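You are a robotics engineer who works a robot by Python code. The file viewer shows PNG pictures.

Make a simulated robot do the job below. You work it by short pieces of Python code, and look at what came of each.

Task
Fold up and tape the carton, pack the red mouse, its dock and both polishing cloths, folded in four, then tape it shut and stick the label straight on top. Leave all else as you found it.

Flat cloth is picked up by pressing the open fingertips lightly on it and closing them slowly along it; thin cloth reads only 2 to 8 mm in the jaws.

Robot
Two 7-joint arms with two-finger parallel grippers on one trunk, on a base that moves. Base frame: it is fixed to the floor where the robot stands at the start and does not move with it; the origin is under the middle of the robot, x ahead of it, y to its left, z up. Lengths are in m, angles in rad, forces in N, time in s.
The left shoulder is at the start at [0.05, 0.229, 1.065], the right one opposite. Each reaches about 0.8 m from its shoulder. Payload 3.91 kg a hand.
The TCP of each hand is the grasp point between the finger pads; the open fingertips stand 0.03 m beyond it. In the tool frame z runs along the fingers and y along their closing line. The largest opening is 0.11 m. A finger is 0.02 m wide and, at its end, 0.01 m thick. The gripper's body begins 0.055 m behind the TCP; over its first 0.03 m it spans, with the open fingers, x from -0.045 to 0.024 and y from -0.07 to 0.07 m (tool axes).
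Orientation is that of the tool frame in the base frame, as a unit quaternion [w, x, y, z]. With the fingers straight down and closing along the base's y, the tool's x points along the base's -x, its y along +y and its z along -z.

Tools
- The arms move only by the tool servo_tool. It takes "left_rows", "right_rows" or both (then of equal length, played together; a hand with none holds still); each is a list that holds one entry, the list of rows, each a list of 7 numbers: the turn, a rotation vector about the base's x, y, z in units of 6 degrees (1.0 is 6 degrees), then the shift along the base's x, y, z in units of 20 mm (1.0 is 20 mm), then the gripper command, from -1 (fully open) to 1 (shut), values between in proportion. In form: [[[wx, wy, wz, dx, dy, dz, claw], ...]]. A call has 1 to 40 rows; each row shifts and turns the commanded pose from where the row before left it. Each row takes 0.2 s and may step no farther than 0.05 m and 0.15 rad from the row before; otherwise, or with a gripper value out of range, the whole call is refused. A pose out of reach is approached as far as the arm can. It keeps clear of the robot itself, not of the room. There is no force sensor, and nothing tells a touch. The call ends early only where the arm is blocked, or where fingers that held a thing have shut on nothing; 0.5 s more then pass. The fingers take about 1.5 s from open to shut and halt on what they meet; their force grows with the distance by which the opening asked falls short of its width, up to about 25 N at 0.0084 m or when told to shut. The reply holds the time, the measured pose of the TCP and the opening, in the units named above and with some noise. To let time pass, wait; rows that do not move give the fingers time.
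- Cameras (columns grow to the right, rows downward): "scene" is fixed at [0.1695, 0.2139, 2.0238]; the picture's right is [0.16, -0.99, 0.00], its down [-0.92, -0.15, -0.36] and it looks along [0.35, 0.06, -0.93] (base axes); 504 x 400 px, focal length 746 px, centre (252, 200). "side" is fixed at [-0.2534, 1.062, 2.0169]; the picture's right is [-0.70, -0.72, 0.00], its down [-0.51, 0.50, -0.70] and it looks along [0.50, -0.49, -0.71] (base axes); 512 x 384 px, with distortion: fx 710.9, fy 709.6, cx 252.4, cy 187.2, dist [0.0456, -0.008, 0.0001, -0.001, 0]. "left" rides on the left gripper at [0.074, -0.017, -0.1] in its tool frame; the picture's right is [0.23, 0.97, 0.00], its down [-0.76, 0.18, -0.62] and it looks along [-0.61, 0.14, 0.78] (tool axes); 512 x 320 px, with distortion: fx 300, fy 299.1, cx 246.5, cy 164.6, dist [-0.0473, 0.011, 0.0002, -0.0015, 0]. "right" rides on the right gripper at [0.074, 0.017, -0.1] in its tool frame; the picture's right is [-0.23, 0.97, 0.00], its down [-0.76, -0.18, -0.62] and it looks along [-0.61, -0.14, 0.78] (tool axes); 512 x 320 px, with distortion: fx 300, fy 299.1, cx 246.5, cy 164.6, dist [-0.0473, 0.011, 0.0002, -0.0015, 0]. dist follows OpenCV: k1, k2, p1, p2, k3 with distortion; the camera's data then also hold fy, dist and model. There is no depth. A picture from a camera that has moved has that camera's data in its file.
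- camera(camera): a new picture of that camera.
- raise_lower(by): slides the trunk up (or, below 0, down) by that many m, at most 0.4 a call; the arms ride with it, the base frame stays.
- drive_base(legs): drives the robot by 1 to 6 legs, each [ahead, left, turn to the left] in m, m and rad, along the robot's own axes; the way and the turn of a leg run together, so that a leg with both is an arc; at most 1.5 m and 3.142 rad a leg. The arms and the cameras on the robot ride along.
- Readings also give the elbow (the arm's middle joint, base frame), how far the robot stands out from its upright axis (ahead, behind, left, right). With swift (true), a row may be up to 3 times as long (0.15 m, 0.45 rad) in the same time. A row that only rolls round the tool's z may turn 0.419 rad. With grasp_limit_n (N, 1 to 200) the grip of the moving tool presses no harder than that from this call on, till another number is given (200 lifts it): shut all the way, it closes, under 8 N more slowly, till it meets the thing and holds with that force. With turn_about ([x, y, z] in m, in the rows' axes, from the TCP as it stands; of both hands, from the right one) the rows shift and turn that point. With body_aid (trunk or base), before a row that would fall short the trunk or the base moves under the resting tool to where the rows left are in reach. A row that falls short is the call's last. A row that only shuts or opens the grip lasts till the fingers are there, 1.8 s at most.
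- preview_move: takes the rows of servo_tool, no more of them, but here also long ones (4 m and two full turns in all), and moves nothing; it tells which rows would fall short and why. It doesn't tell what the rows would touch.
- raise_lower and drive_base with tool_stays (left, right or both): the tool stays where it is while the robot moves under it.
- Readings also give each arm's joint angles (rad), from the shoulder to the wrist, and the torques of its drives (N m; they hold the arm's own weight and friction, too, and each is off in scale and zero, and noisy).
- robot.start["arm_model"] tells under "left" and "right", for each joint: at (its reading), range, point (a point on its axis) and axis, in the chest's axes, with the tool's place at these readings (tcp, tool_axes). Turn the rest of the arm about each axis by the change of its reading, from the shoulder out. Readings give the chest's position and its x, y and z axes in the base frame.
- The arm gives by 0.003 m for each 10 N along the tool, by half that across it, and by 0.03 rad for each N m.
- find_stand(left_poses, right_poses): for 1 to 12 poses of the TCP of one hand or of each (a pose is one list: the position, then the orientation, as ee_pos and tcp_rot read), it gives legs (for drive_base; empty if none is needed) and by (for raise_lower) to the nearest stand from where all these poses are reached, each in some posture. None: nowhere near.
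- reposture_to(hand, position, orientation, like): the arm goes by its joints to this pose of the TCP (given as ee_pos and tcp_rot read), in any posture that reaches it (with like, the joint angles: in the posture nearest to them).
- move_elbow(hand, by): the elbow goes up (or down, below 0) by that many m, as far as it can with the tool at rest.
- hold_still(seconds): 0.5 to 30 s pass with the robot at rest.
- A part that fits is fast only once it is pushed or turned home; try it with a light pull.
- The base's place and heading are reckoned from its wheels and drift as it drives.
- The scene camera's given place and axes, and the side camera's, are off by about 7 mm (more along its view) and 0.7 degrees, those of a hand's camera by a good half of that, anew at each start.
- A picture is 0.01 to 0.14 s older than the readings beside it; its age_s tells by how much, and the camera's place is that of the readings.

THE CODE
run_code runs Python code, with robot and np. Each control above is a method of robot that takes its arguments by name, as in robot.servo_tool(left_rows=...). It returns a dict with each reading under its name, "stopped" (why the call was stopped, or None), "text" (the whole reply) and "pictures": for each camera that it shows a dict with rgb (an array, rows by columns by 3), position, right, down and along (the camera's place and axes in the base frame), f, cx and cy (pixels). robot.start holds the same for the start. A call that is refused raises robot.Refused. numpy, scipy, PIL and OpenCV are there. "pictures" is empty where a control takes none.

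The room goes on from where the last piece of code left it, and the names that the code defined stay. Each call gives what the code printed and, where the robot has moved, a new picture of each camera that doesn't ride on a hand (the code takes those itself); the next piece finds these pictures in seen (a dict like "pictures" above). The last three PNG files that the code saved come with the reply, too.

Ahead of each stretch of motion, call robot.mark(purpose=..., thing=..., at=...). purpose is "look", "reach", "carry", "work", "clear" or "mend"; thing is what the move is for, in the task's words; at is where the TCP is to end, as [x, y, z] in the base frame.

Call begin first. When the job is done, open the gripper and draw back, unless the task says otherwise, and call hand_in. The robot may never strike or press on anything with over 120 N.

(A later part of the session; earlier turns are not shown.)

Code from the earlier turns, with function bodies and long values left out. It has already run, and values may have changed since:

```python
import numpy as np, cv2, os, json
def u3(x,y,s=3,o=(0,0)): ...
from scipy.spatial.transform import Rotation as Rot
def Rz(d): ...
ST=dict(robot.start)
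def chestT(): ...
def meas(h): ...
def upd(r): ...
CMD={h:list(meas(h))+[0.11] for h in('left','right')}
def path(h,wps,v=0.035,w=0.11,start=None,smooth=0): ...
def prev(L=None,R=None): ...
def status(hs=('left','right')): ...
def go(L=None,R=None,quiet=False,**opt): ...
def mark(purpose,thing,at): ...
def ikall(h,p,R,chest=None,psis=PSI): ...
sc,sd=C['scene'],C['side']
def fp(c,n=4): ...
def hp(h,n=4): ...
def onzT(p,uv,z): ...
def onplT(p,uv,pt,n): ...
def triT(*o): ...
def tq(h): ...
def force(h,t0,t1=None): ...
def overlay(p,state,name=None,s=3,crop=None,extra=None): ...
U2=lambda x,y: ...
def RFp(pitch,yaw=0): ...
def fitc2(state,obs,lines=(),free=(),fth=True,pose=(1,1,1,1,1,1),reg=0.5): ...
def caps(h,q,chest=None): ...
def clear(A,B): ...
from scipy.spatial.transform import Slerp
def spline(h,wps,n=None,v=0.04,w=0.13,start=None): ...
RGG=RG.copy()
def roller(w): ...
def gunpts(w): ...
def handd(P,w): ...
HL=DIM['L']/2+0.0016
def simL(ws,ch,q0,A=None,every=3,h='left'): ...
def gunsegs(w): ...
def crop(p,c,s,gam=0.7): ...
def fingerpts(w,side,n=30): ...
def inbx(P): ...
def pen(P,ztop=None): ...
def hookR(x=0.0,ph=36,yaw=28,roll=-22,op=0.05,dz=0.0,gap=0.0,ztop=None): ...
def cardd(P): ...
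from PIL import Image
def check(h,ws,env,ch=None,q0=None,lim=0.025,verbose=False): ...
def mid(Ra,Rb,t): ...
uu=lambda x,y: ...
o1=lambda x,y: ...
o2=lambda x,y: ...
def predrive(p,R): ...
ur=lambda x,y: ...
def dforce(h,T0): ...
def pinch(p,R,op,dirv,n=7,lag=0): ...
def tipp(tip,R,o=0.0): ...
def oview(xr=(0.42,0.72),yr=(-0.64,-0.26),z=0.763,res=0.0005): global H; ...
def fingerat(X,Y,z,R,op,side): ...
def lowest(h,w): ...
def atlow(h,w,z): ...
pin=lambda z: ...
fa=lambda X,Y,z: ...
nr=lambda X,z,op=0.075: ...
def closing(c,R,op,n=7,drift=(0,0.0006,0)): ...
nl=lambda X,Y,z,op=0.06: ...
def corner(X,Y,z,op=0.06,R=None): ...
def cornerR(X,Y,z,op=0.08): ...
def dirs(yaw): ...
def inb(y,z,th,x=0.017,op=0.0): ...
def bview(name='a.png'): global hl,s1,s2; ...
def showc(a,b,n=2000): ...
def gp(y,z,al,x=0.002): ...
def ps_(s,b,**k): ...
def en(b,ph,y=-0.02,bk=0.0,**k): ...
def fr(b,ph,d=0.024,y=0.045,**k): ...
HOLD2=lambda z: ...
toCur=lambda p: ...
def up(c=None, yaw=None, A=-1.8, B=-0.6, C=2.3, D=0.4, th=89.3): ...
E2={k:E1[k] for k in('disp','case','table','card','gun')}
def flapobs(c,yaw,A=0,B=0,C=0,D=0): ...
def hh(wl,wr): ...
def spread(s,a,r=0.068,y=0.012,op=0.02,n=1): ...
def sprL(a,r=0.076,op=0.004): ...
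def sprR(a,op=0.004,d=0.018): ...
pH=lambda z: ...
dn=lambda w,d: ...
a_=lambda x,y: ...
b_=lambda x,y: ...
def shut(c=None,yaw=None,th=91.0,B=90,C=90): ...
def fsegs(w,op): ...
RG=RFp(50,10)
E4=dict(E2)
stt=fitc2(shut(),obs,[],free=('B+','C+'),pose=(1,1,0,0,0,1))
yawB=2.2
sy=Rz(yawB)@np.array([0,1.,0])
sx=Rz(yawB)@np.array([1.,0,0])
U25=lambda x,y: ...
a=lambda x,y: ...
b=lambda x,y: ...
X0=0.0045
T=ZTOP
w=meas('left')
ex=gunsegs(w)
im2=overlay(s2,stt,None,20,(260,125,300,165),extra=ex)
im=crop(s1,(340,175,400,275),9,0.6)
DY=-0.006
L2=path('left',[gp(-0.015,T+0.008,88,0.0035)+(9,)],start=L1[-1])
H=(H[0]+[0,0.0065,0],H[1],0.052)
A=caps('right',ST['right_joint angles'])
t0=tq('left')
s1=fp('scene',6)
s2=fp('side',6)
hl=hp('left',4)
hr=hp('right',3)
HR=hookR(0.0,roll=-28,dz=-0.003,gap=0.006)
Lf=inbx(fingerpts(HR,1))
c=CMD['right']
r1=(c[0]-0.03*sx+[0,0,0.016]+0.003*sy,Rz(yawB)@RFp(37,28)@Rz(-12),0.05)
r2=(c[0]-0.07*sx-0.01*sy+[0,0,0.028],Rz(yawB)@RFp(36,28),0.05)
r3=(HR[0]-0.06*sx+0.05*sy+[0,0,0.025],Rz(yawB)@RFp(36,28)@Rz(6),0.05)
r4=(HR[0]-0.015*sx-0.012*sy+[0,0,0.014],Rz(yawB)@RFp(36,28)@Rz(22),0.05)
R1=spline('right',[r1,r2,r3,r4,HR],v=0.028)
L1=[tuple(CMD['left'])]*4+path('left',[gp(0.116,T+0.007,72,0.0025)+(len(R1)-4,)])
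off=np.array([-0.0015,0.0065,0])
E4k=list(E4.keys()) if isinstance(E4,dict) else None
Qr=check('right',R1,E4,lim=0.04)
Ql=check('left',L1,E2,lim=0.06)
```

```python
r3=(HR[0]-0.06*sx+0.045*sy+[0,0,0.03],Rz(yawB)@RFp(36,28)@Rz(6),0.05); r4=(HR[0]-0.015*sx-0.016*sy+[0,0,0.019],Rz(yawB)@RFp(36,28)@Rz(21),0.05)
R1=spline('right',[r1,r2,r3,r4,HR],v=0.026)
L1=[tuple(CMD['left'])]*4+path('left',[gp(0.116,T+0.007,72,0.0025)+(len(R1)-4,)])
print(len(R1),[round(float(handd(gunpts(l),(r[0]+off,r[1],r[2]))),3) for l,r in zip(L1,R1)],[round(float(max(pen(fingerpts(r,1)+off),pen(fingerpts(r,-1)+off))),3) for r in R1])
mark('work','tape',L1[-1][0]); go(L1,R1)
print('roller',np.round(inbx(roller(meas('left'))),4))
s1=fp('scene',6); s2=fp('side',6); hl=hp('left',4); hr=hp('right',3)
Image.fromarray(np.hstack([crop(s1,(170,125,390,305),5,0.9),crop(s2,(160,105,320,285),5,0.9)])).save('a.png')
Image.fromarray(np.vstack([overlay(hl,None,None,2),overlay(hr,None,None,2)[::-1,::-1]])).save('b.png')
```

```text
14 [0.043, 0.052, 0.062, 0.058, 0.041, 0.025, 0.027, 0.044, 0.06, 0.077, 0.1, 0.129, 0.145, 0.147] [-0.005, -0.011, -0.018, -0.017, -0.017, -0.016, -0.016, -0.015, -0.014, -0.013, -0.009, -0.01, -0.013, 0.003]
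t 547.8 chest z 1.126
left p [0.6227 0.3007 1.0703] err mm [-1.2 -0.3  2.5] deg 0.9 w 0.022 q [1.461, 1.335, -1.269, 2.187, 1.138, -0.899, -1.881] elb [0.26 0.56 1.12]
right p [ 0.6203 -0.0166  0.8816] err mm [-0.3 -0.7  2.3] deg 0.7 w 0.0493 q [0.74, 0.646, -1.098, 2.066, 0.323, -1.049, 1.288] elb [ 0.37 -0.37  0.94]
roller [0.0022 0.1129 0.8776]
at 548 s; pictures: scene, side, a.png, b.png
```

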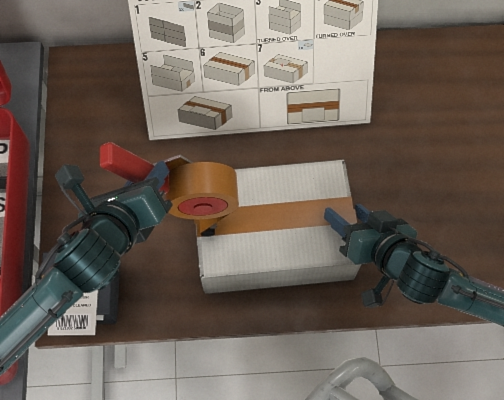

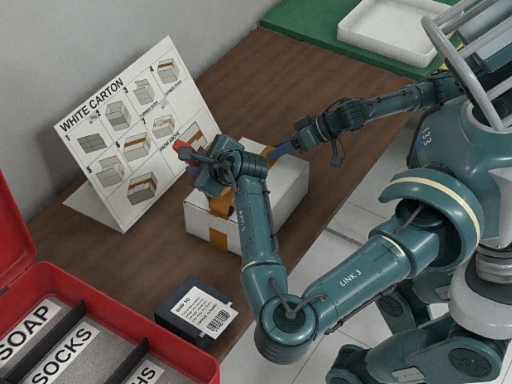

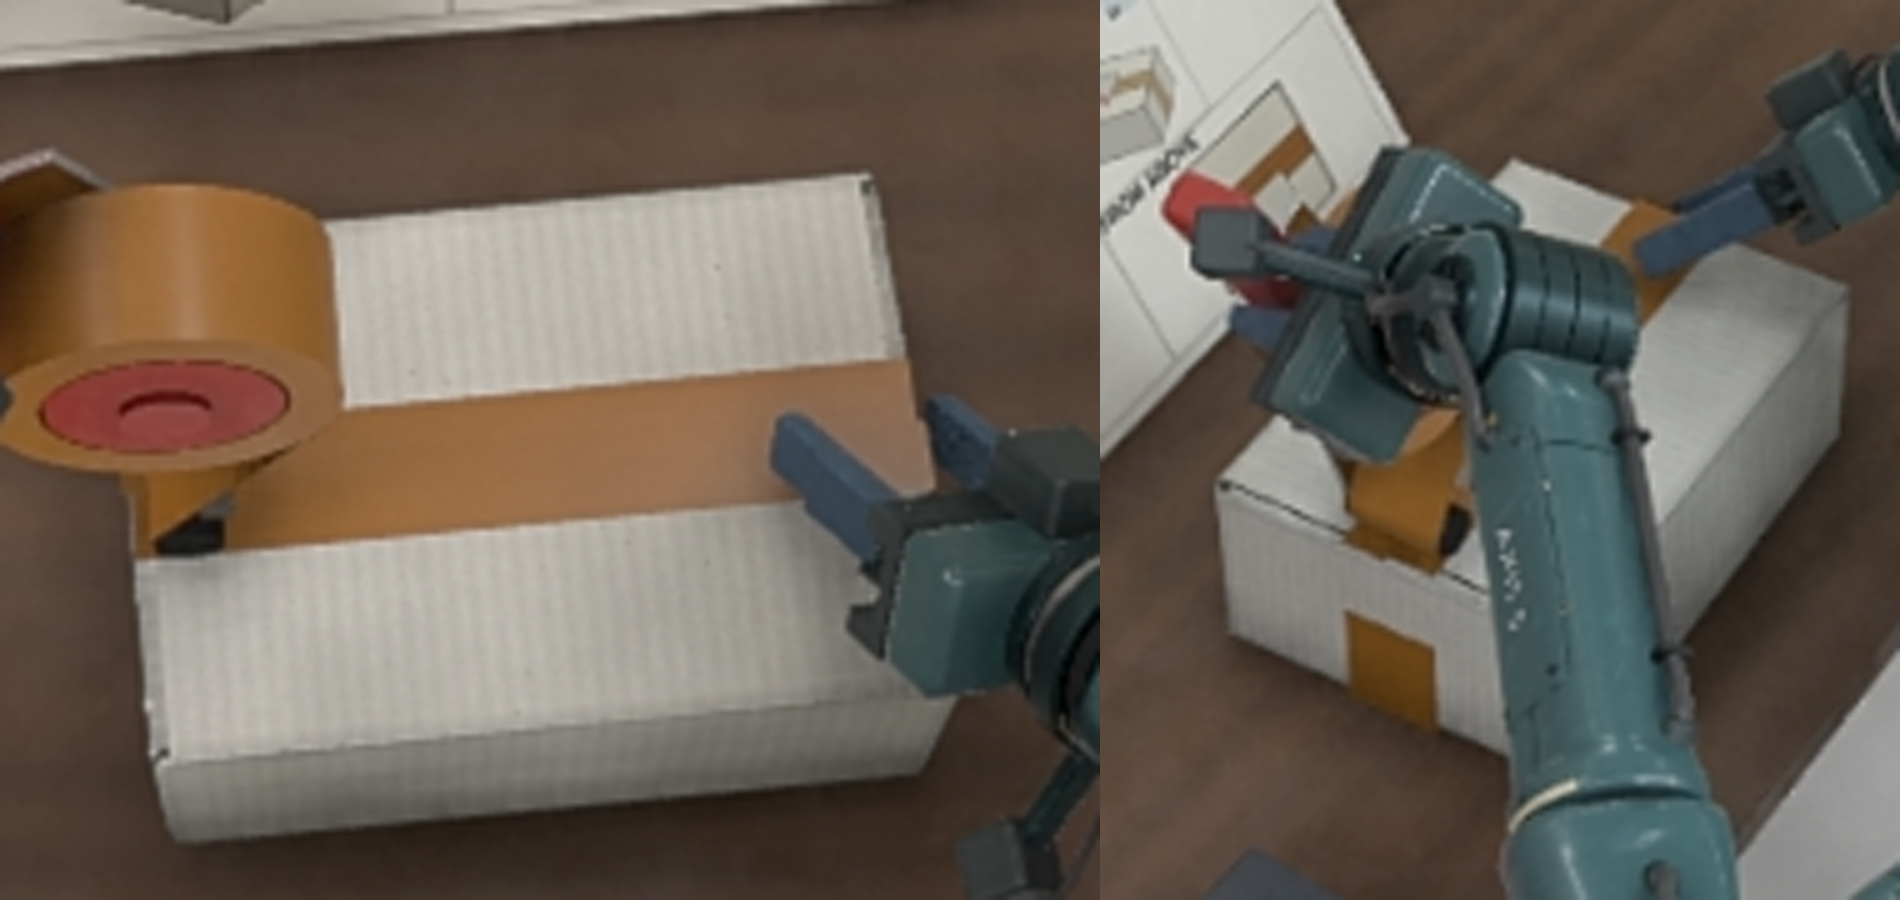

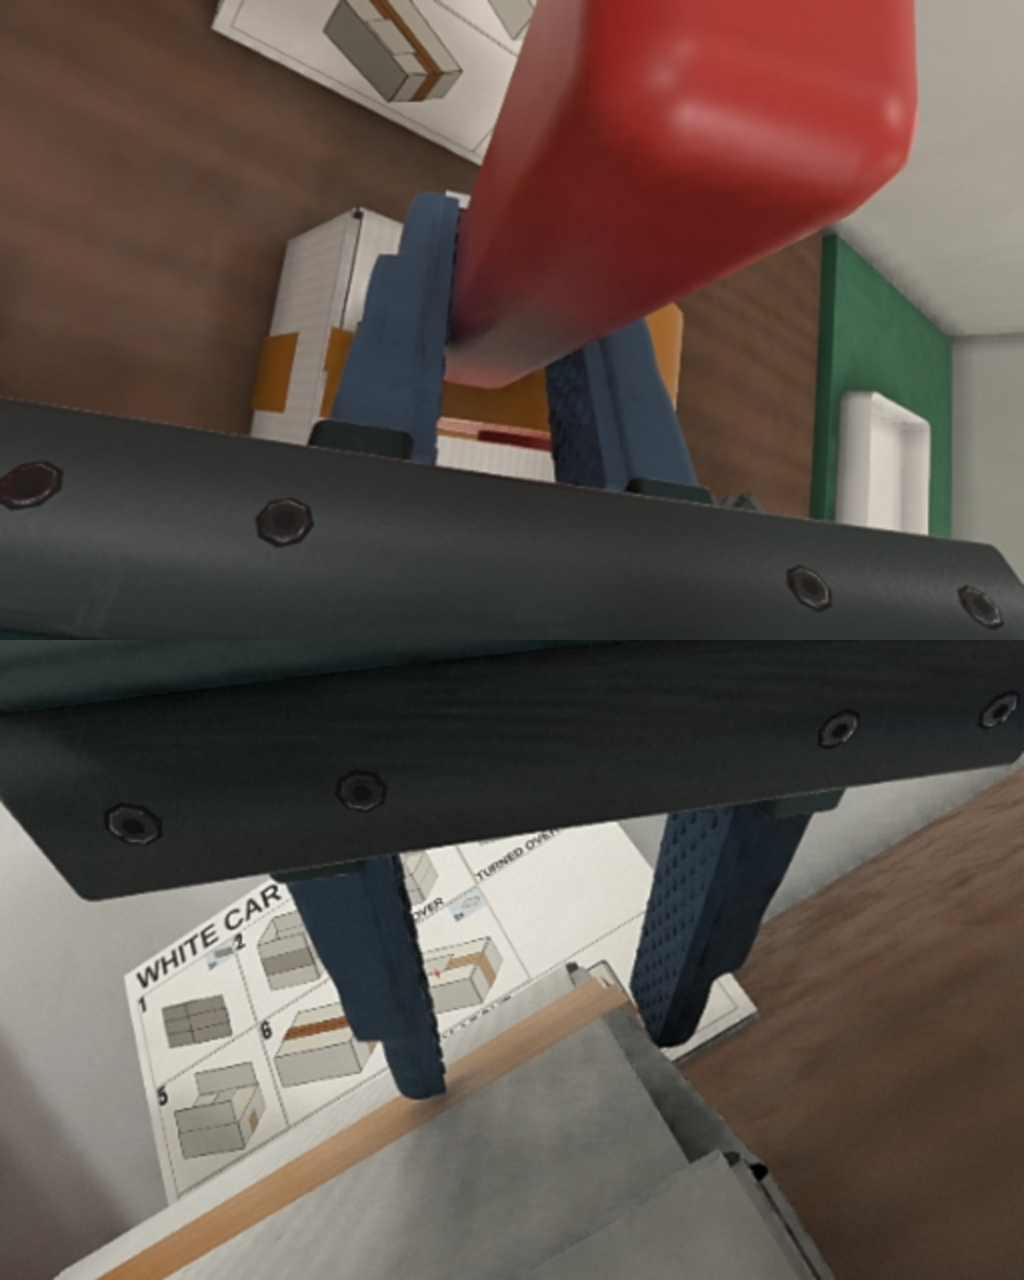

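```python
a=lambda x,y:u3(x,y,5,(170,125)); b=lambda x,y:u3(x-1100,y,5,(160,105))
obs=[(s1,'B+Dh',a(869,175)),(s1,'C+Ah',a(160,762)),(s1,'C-Ah',a(175,842)),(s1,'C-Dh',a(918,772)),(s2,'B+Ah',b(1217,477)),(s2,'B+Dh',b(1512,158)),(s2,'C+Dh',b(1845,285)),(s2,'B-Ah',b(1230,632)),(s2,'C-Dh',b(1840,437))]
stt=fitc2(shut(),obs,[],pose=(1,1,0,0,0,1))
cN=stt[0]; yN=Rot.from_matrix(stt[1]).as_euler('xyz',degrees=True)[2]
nb=lambda P:(P-cN*[1,1,0])@Rz(yN)
rc,e=triT((s1,a(190,537)),(s2,b(1454,530))); print('roller face',nb(rc),e,'model centre',nb(roller(CMD['left'])),'measured tool',nb(roller(meas('left'))))
wallp=cN+Rz(yN)@[0,HL,0]; n_=Rz(yN)@np.array([0,1.,0])
for uv in((1348,610),(1435,650),(1348,688),(1437,733)): print('bottom tail',np.round(nb(onplT(s2,b(*uv),wallp,n_)),4))
for uv in((345,409),(905,359),(140,559),(800,502)): print('tape edge',np.round(nb(onzT(s1,a(*uv),T)),4))
for uv in((1348,610),): pass
print('hand cam: wall top corner',np.round(nb(onzT(hl,U2(350,210),0.863)),4),'foot',np.round(nb(onzT(hl,U2(287,240),0.761)),4),'tape edge at wall top',np.round(nb(onzT(hl,U2(330,331),0.862)),4))
```

```text
c [0.6348 0.1152 0.8125] rot [0.  0.  2.6] th 90.4 {'A+': 90.0, 'B+': 90.0, 'C+': 90.0, 'D+': 90.0, 'A-': 90.0, 'B-': 90.0, 'C-': 90.0, 'D-': 90.0} res [1.6 1.4 1.9 2.7 1.3 1.  0.4 1.8 1.7] lines []
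roller face [-0.022   0.1124  0.878 ] [0.0008 0.0008] model centre [0.0031 0.1142 0.874 ] measured tool [0.0028 0.1111 0.8776]
bottom tail [0.0231 0.1323 0.8182]
bottom tail [-0.0235  0.1323  0.8177]
bottom tail [0.0262 0.1323 0.7621]
bottom tail [-0.0225  0.1323  0.7592]
tape edge [0.0229 0.058  0.867 ]
tape edge [ 0.023  -0.1311  0.867 ]
tape edge [-0.0235  0.1299  0.867 ]
tape edge [-0.0242 -0.0892  0.867 ]
hand cam: wall top corner [0.0883 0.1421 0.863 ] foot [0.092  0.1424 0.761 ] tape edge at wall top [0.0209 0.1388 0.862 ]
at 548 s; pictures: none, as the robot has not moved
```

```python
cB=np.array([0.6348,0.1152,0.8125]); yawB=2.6; sy=Rz(yawB)@np.array([0,1.,0]); sx=Rz(yawB)@np.array([1.,0,0]); X1=0.002
Ld=path('left',[gp(0.126,T+0.007,63,X1)+(2,),gp(0.1335,T+0.0045,55,X1)+(1,),gp(0.139,T-0.001,47,X1)+(1,),gp(0.140,T-0.0085,41,X1)+(1,),gp(0.137,T-0.022,40,X1)+(2,),gp(0.136,T-0.049,41,X1)+(3,)])
Lc=path('left',[gp(0.146,T-0.054,48,X1)+(2,),gp(0.147,T-0.060,57,X1)+(2,),gp(0.135,T-0.060,57.5,X1)+(2,),gp(0.135,T-0.066,59,X1)+(2,),gp(0.156,T-0.066,50,X1)+(3,)],start=Ld[-1])
w=CMD['left']; o=ikall('left',w[0],w[1],None,np.radians([45,55,65,90])) if False else ikall('left',w[0],w[1],chestT(),np.radians([45,55,65,90])); o=o[o[:,1]==0]
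for k in o:
    print('psi',np.round(np.degrees(k[0])),'elb',np.round(k[10:],3),'m %.2f'%k[9]); check('left',Ld+Lc,E2,q0=k[2:9],lim=0.07)
print(E2)
for w in Lc: G=w[1]@RGG.T; rc_=inbx(roller(w)+G@[-0.1175,0.041,0]); print(np.round(inbx(roller(w)+G@[-0.014,0.0245,0]),4),'roll gap %.4f'%(np.hypot(max(rc_[1]-0.131,0),max(rc_[2]-T,0))-0.055),'zmin %.3f'%gunpts(w)[:,2].min())
```

```text
psi 2578.0 elb [0.303 0.509 0.987] m 0.33
left 21 rows; margin 0.28 err 0.0002 end q [-0.04  0.87  0.27  1.91  1.45 -0.92 -2.67] elb [0.18 0.5  0.93] {'disp': (0.059, 'body', 9), 'case': (0.0322, 'fore', 9)}
psi 3151.0 elb [0.29  0.533 1.023] m 0.33
left 21 rows; margin 0.22 err 0.0002 end q [-0.22  1.32  0.1   1.91  1.81 -0.45 -2.71] elb [0.17 0.56 1.05] {'disp': (0.059, 'body', 9), 'case': (0.0504, 'body', 9)}
psi 3724.0 elb [0.278 0.549 1.064] m 0.33
left 21 rows; margin 0.03 err 0.0264 end q [ 2.24  1.58 -2.54  1.92  2.23 -0.23 -2.97] elb [0.19 0.57 1.12] {'disp': (0.059, 'body', 9), 'case': (0.0504, 'body', 9)}
psi 5157.0 elb [0.257 0.558 1.175] m 0.33
left 21 rows; margin 0.03 err 0.0264 end q [ 2.24  1.58 -2.54  1.92  2.23 -0.23 -2.97] elb [0.19 0.57 1.12] {'disp': (0.059, 'body', 9), 'case': (0.0504, 'body', 9)}
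{'disp': (array([0.53 , 0.45 , 0.798]), array([[1., 0., 0.],
       [0., 1., 0.],
       [0., 0., 1.]]), array([0.072, 0.062, 0.038])), 'case': (array([0.65  , 0.77  , 0.7425]), array([[1., 0., 0.],
       [0., 1., 0.],
       [0., 0., 1.]]), array([0.35  , 0.23  , 0.1425])), 'table': (array([ 0.754, -0.025,  0.74 ]), array([[1., 0., 0.],
       [0., 1., 0.],
       [0., 0., 1.]]), array([0.296, 0.555, 0.02 ])), 'card': (array([0.9115, 0.1285, 0.8925]), array([[ 0.8745,  0.    ,  0.4851],
       [ 0.    ,  1.    ,  0.    ],
       [-0.4851,  0.    ,  0.8745]]), array([0.003 , 0.212 , 0.1515])), 'gun': (array([0.895, 0.46 , 0.8  ]), array([[1., 0., 0.],
       [0., 1., 0.],
       [0., 0., 1.]]), array([0.135, 0.06 , 0.04 ]))}
[0.002  0.1335 0.8425] roll gap 0.0332 zmin 0.802
[0.002  0.1372 0.8398] roll gap 0.0326 zmin 0.801
[0.002  0.1352 0.8355] roll gap 0.0263 zmin 0.798
[0.002  0.1341 0.8321] roll gap 0.0211 zmin 0.796
[0.002 0.128 0.832] roll gap 0.0174 zmin 0.796
[0.002  0.1219 0.832 ] roll gap 0.0143 zmin 0.796
[0.002  0.1215 0.8288] roll gap 0.0112 zmin 0.792
[0.002  0.1212 0.8256] roll gap 0.0081 zmin 0.790
[0.002  0.1292 0.8259] roll gap 0.0136 zmin 0.789
[0.002  0.1375 0.8265] roll gap 0.0212 zmin 0.789
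[0.002  0.1462 0.8275] roll gap 0.0305 zmin 0.789
at 548 s; pictures: none, as the robot has not moved
```

```python
mark('work','tape',Ld[-1][0])
r=upd(robot.move_elbow(hand='left',by=-0.12)); print(r['stopped'],r['time']); status()
prev(Ld,None)
go(Ld,None); status(['right'])
print('roller',np.round(inbx(roller(meas('left'))),4),'cmd',np.round(inbx(roller(CMD['left'])),4))
s1=fp('scene',6); s2=fp('side',6); hl=hp('left',4)
stt=shut(th=90.4)
Image.fromarray(np.hstack([overlay(s1,stt,None,4,(130,125,390,305)),overlay(s2,stt,None,4,(150,125,330,305))])).save('a.png')
overlay(hl,None,'b.png',2);
```

```text
None 549.5
left p [0.6219 0.3009 1.0704] err mm [-2.  -0.1  2.6] deg 0.4 w 0.022 q [0.686, 1.019, -0.304, 2.189, 1.033, -1.288, -2.108] elb [0.29 0.53 1.01]
right p [ 0.6203 -0.0163  0.8814] err mm [-0.4 -0.4  2.1] deg 0.8 w 0.0495 q [0.738, 0.644, -1.098, 2.066, 0.316, -1.051, 1.29] elb [ 0.37 -0.36  0.94]
every row is in reach
t 551.9 chest z 1.1263
left p [0.6169 0.4142 0.945 ] err mm [-0.4  2.1 -2.1] deg 1.6 w 0.022 q [-0.079, 0.878, 0.274, 1.855, 1.607, -0.846, -2.724] elb [0.18 0.5  0.93]
right p [ 0.6203 -0.0161  0.8814] err mm [-0.3 -0.2  2.1] deg 0.7 w 0.0495 q [0.738, 0.646, -1.098, 2.068, 0.316, -1.052, 1.29] elb [ 0.37 -0.36  0.94]
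roller [0.0016 0.1418 0.8114] cmd [0.002 0.136 0.818]
at 552 s; pictures: scene, side, a.png, b.png
```

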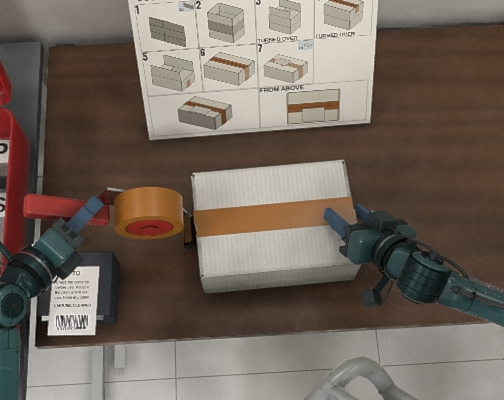

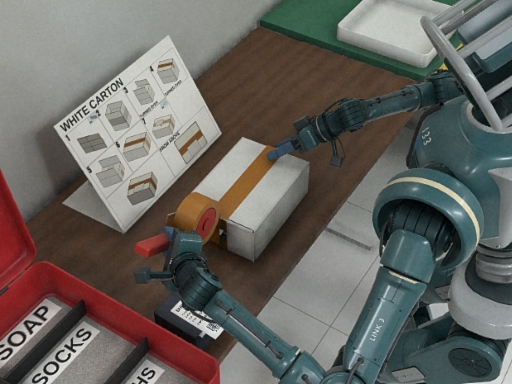

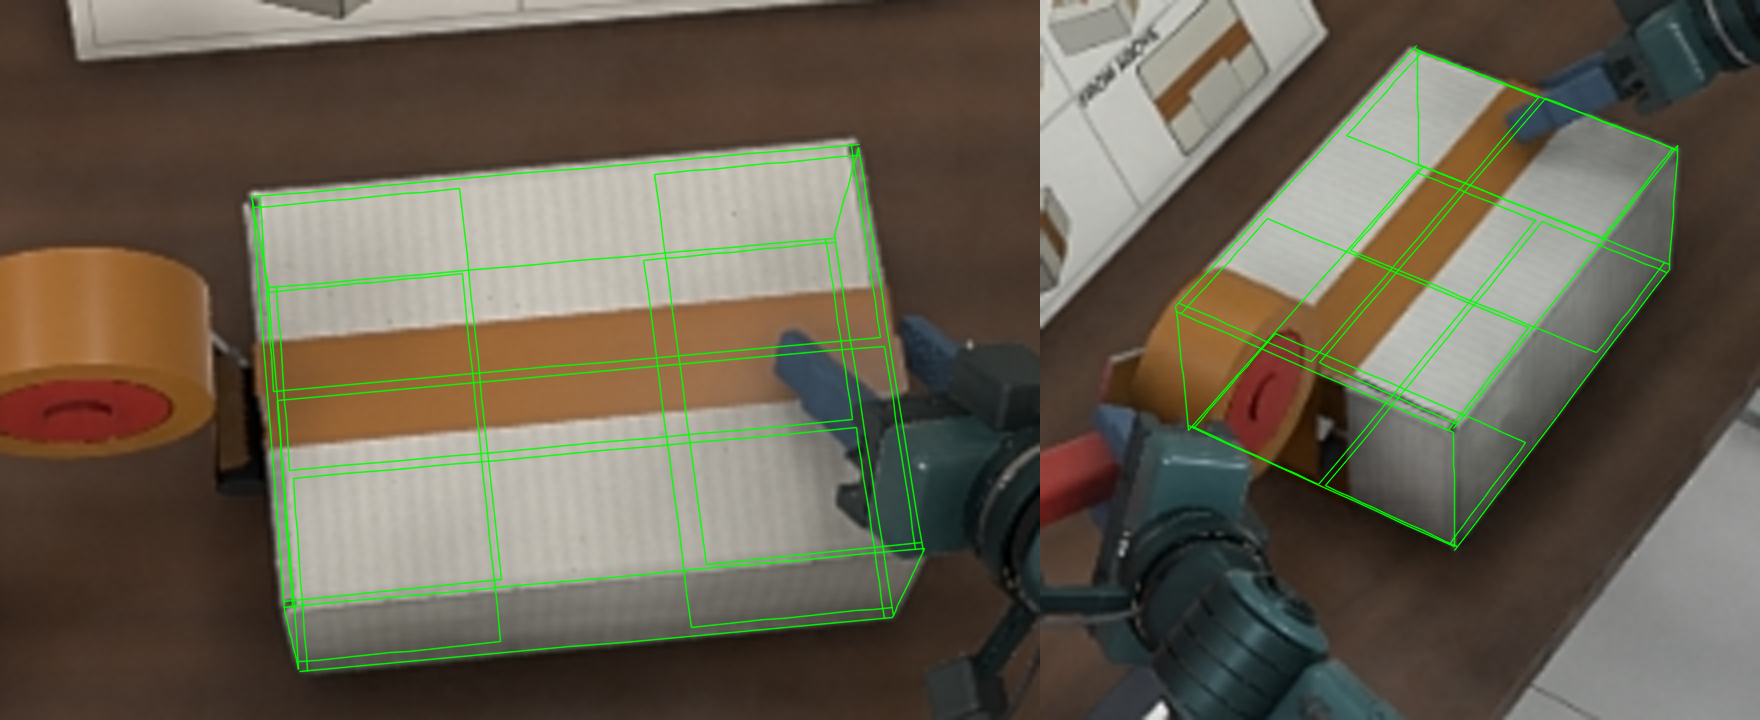

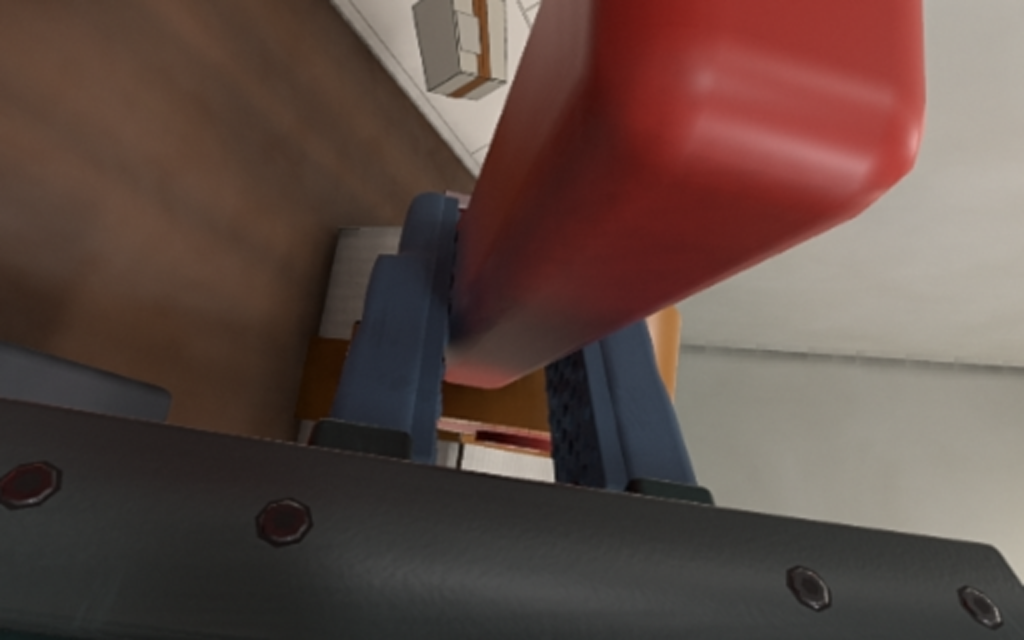

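```python
mark('work','tape',Lc[-1][0])
go(Lc[:8],None); print('roller',np.round(inbx(roller(meas('left'))),4),'cmd',np.round(inbx(roller(CMD['left'])),4))
s1=fp('scene',2); im1=crop(s1,(150,170,230,260),8)
go(Lc[8:],None); status(['right'])
s2=fp('side',8); s1=fp('scene',8); hl=hp('left',3)
Image.fromarray(np.hstack([im1,crop(s1,(150,170,230,260),8),crop(s2,(180,180,260,270),8)])).save('a.png'); overlay(hl,None,'b.png',2);
```

```text
t 553.7 chest z 1.1264
left p [0.6198 0.3678 0.9728] err mm [ 0.3  4.4 -0.8] deg 1.3 w 0.022 q [0.052, 1.03, 0.079, 2.065, 1.192, -0.871, -2.377] elb [0.2  0.53 0.97]
roller [0.0038 0.1431 0.7978] cmd [0.002 0.135 0.801]
t 554.8 chest z 1.1264
left p [0.6175 0.4107 0.9513] err mm [ 0.1  0.8 -2.4] deg 0.4 w 0.022 q [-0.08, 0.965, 0.234, 1.901, 1.527, -0.815, -2.677] elb [0.18 0.52 0.95]
right p [ 0.6201 -0.0155  0.8811] err mm [-0.5  0.4  1.8] deg 0.7 w 0.0493 q [0.738, 0.646, -1.098, 2.066, 0.316, -1.049, 1.29] elb [ 0.37 -0.36  0.94]
at 555 s; pictures: scene, side, a.png, b.png
```

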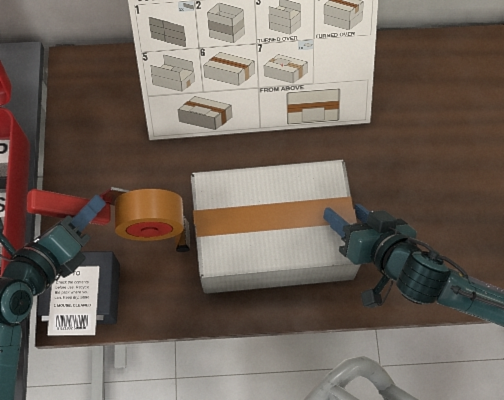

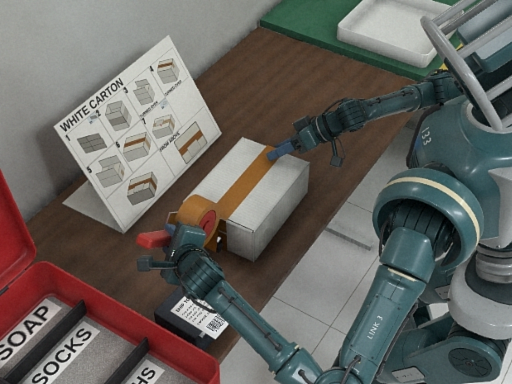

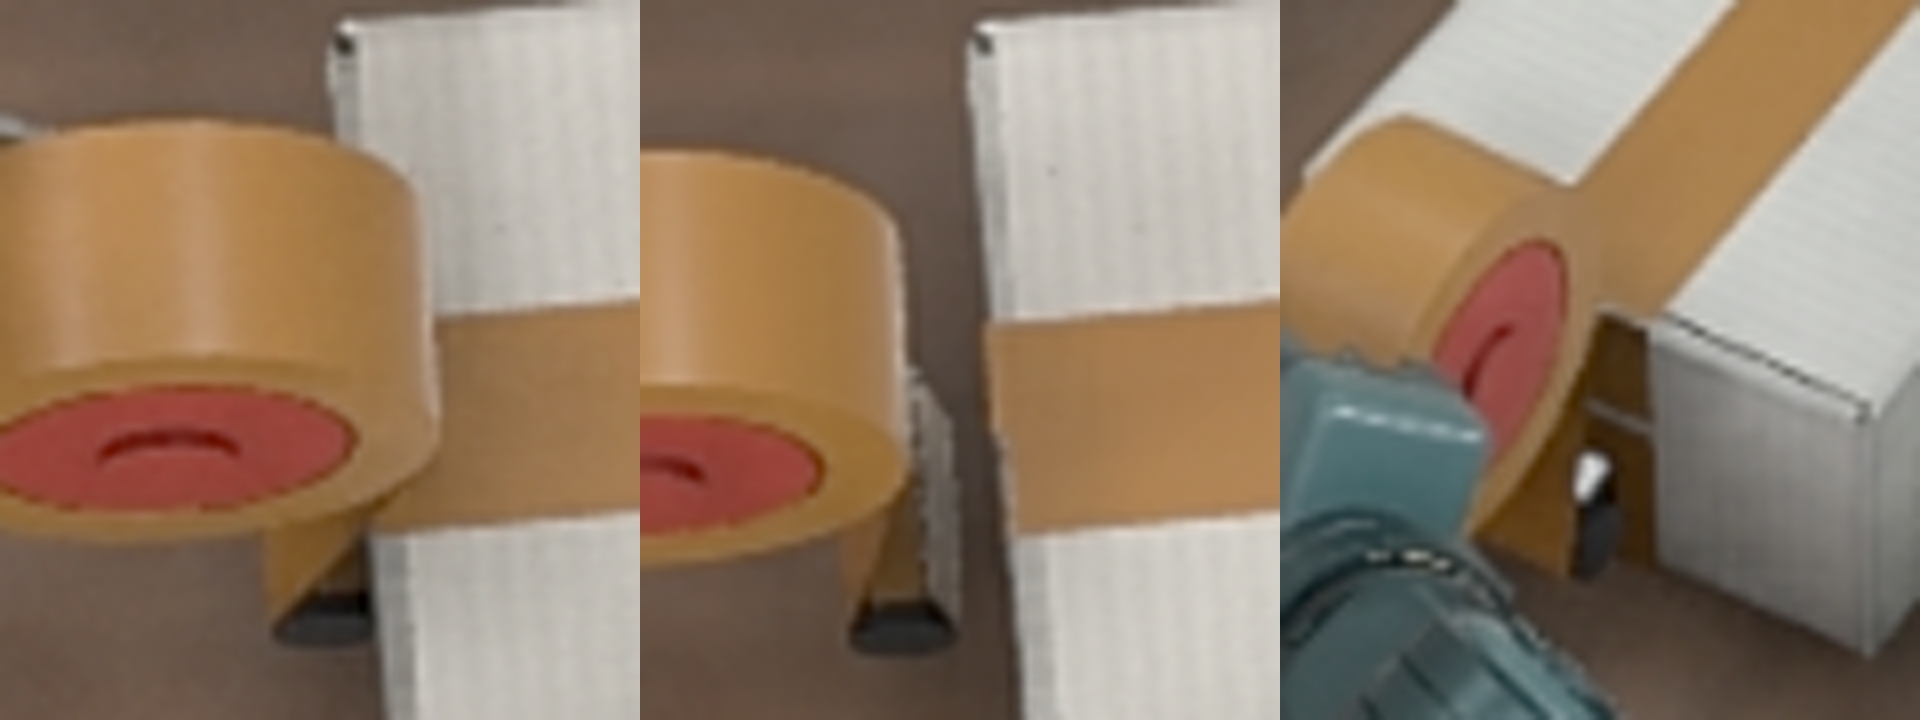

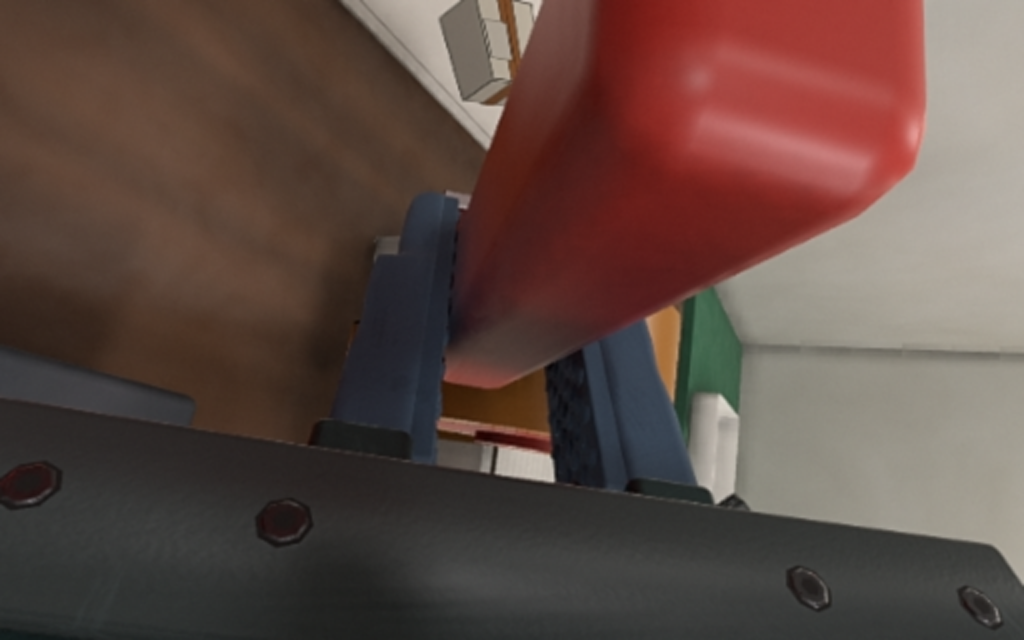

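```python
cur=CMD['left']; mm=Slerp([0,1],Rot.from_matrix([cur[1],RG]))([0.08,0.52]).as_matrix()
GH=np.array([0.8372,0.4205,0.7975])
L1=spline('left',[([0.63,0.44,1.02],mm[0],0),([0.675,0.44,1.055],mm[1],0),([0.735,0.43,0.975],RG,0),(GH+[-0.03,0,0.07],RG,0),(GH+[-0.002,0,0.016],RG,0)],v=0.04,w=0.14)
L1+=path('left',[(GH+[0,0,-0.0005],RG,0,2)],start=L1[-1])
E3={k:v for k,v in E2.items() if k!='gun'}
Q=check('left',L1,E3,lim=0.08)
for i,w in enumerate(L1[::2]):
    Gp=gunpts(w); print(2*i,np.round(w[0],3),'ro',np.round(roller(w),3),'card %.3f box %.3f zmin %.3f Ymax %.3f'%(cardd(Gp),-pen(Gp),Gp[:,2].min(),Gp[:,1].max()),np.round(Q[2*i],2))
prev(L1,None)
s1=fp('scene',12); s2=fp('side',12)
Image.fromarray(np.hstack([crop(sc,(30,240,130,345),8,0.9),crop(sd,(145,265,250,370),8,0.9)])).save('a.png')
Image.fromarray(np.hstack([crop(s1,(245,40,375,130),9,1)])).save('b.png')
```

```text
left 27 rows; margin 0.43 err 0.0001 end q [ 0.9   0.31 -0.22  0.7   0.32 -0.89  0.07] elb [0.42 0.36 0.96] {'disp': (0.0673, 'fore', 26), 'case': (0.034, 'upper', 11), 'table': (0.0076, 'fing', 26), 'card': (0.0476, 'body', 26)}
0 [0.624 0.43  0.996] ro [0.643 0.281 0.853] card 0.187 box 0.015 zmin 0.840 Ymax 0.514 [-0.03  1.03  0.28  1.89  1.54 -0.85 -2.5 ]
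2 [0.636 0.44  1.029] ro [0.674 0.274 0.911] card 0.188 box 0.031 zmin 0.894 Ymax 0.531 [ 0.04  1.09  0.26  1.91  1.44 -0.83 -2.13]
4 [0.647 0.44  1.041] ro [0.709 0.264 0.953] card 0.178 box 0.063 zmin 0.930 Ymax 0.533 [ 0.12  1.1   0.19  1.94  1.26 -0.83 -1.71]
6 [0.656 0.44  1.05 ] ro [0.747 0.264 0.989] card 0.163 box 0.096 zmin 0.963 Ymax 0.530 [ 0.23  1.07  0.12  1.96  1.07 -0.91 -1.32]
8 [0.666 0.44  1.054] ro [0.785 0.274 1.018] card 0.144 box 0.122 zmin 0.989 Ymax 0.524 [ 0.35  1.    0.05  1.96  0.92 -1.04 -0.99]
10 [0.677 0.44  1.055] ro [0.823 0.294 1.04 ] card 0.122 box 0.141 zmin 1.008 Ymax 0.515 [ 0.47  0.92 -0.02  1.94  0.79 -1.19 -0.72]
12 [0.688 0.439 1.049] ro [0.857 0.32  1.049] card 0.097 box 0.148 zmin 1.015 Ymax 0.501 [ 0.57  0.84 -0.06  1.9   0.68 -1.33 -0.48]
14 [0.698 0.437 1.035] ro [0.886 0.352 1.043] card 0.072 box 0.139 zmin 0.999 Ymax 0.498 [ 0.63  0.75 -0.09  1.84  0.59 -1.44 -0.27]
16 [0.709 0.435 1.015] ro [0.91  0.387 1.023] card 0.061 box 0.139 zmin 0.980 Ymax 0.516 [ 0.68  0.66 -0.1   1.75  0.52 -1.53 -0.07]
18 [0.725 0.432 0.989] ro [0.932 0.422 0.99 ] card 0.068 box 0.154 zmin 0.955 Ymax 0.529 [ 0.72  0.57 -0.1   1.64  0.45 -1.57  0.11]
20 [0.751 0.427 0.952] ro [0.958 0.436 0.946] card 0.078 box 0.150 zmin 0.918 Ymax 0.531 [ 0.75  0.49 -0.12  1.48  0.4  -1.5   0.19]
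22 [0.799 0.421 0.881] ro [1.005 0.429 0.875] card 0.071 box 0.141 zmin 0.847 Ymax 0.524 [ 0.79  0.41 -0.18  1.18  0.34 -1.24  0.16]
24 [0.835 0.42  0.814] ro [1.042 0.429 0.808] card 0.070 box 0.139 zmin 0.779 Ymax 0.524 [ 0.89  0.32 -0.21  0.78  0.31 -0.95  0.09]
26 [0.837 0.42  0.797] ro [1.044 0.429 0.791] card 0.068 box 0.139 zmin 0.763 Ymax 0.524 [ 0.9   0.31 -0.22  0.7   0.32 -0.89  0.07]
every row is in reach
at 555 s; pictures: scene, side, a.png, b.png
```

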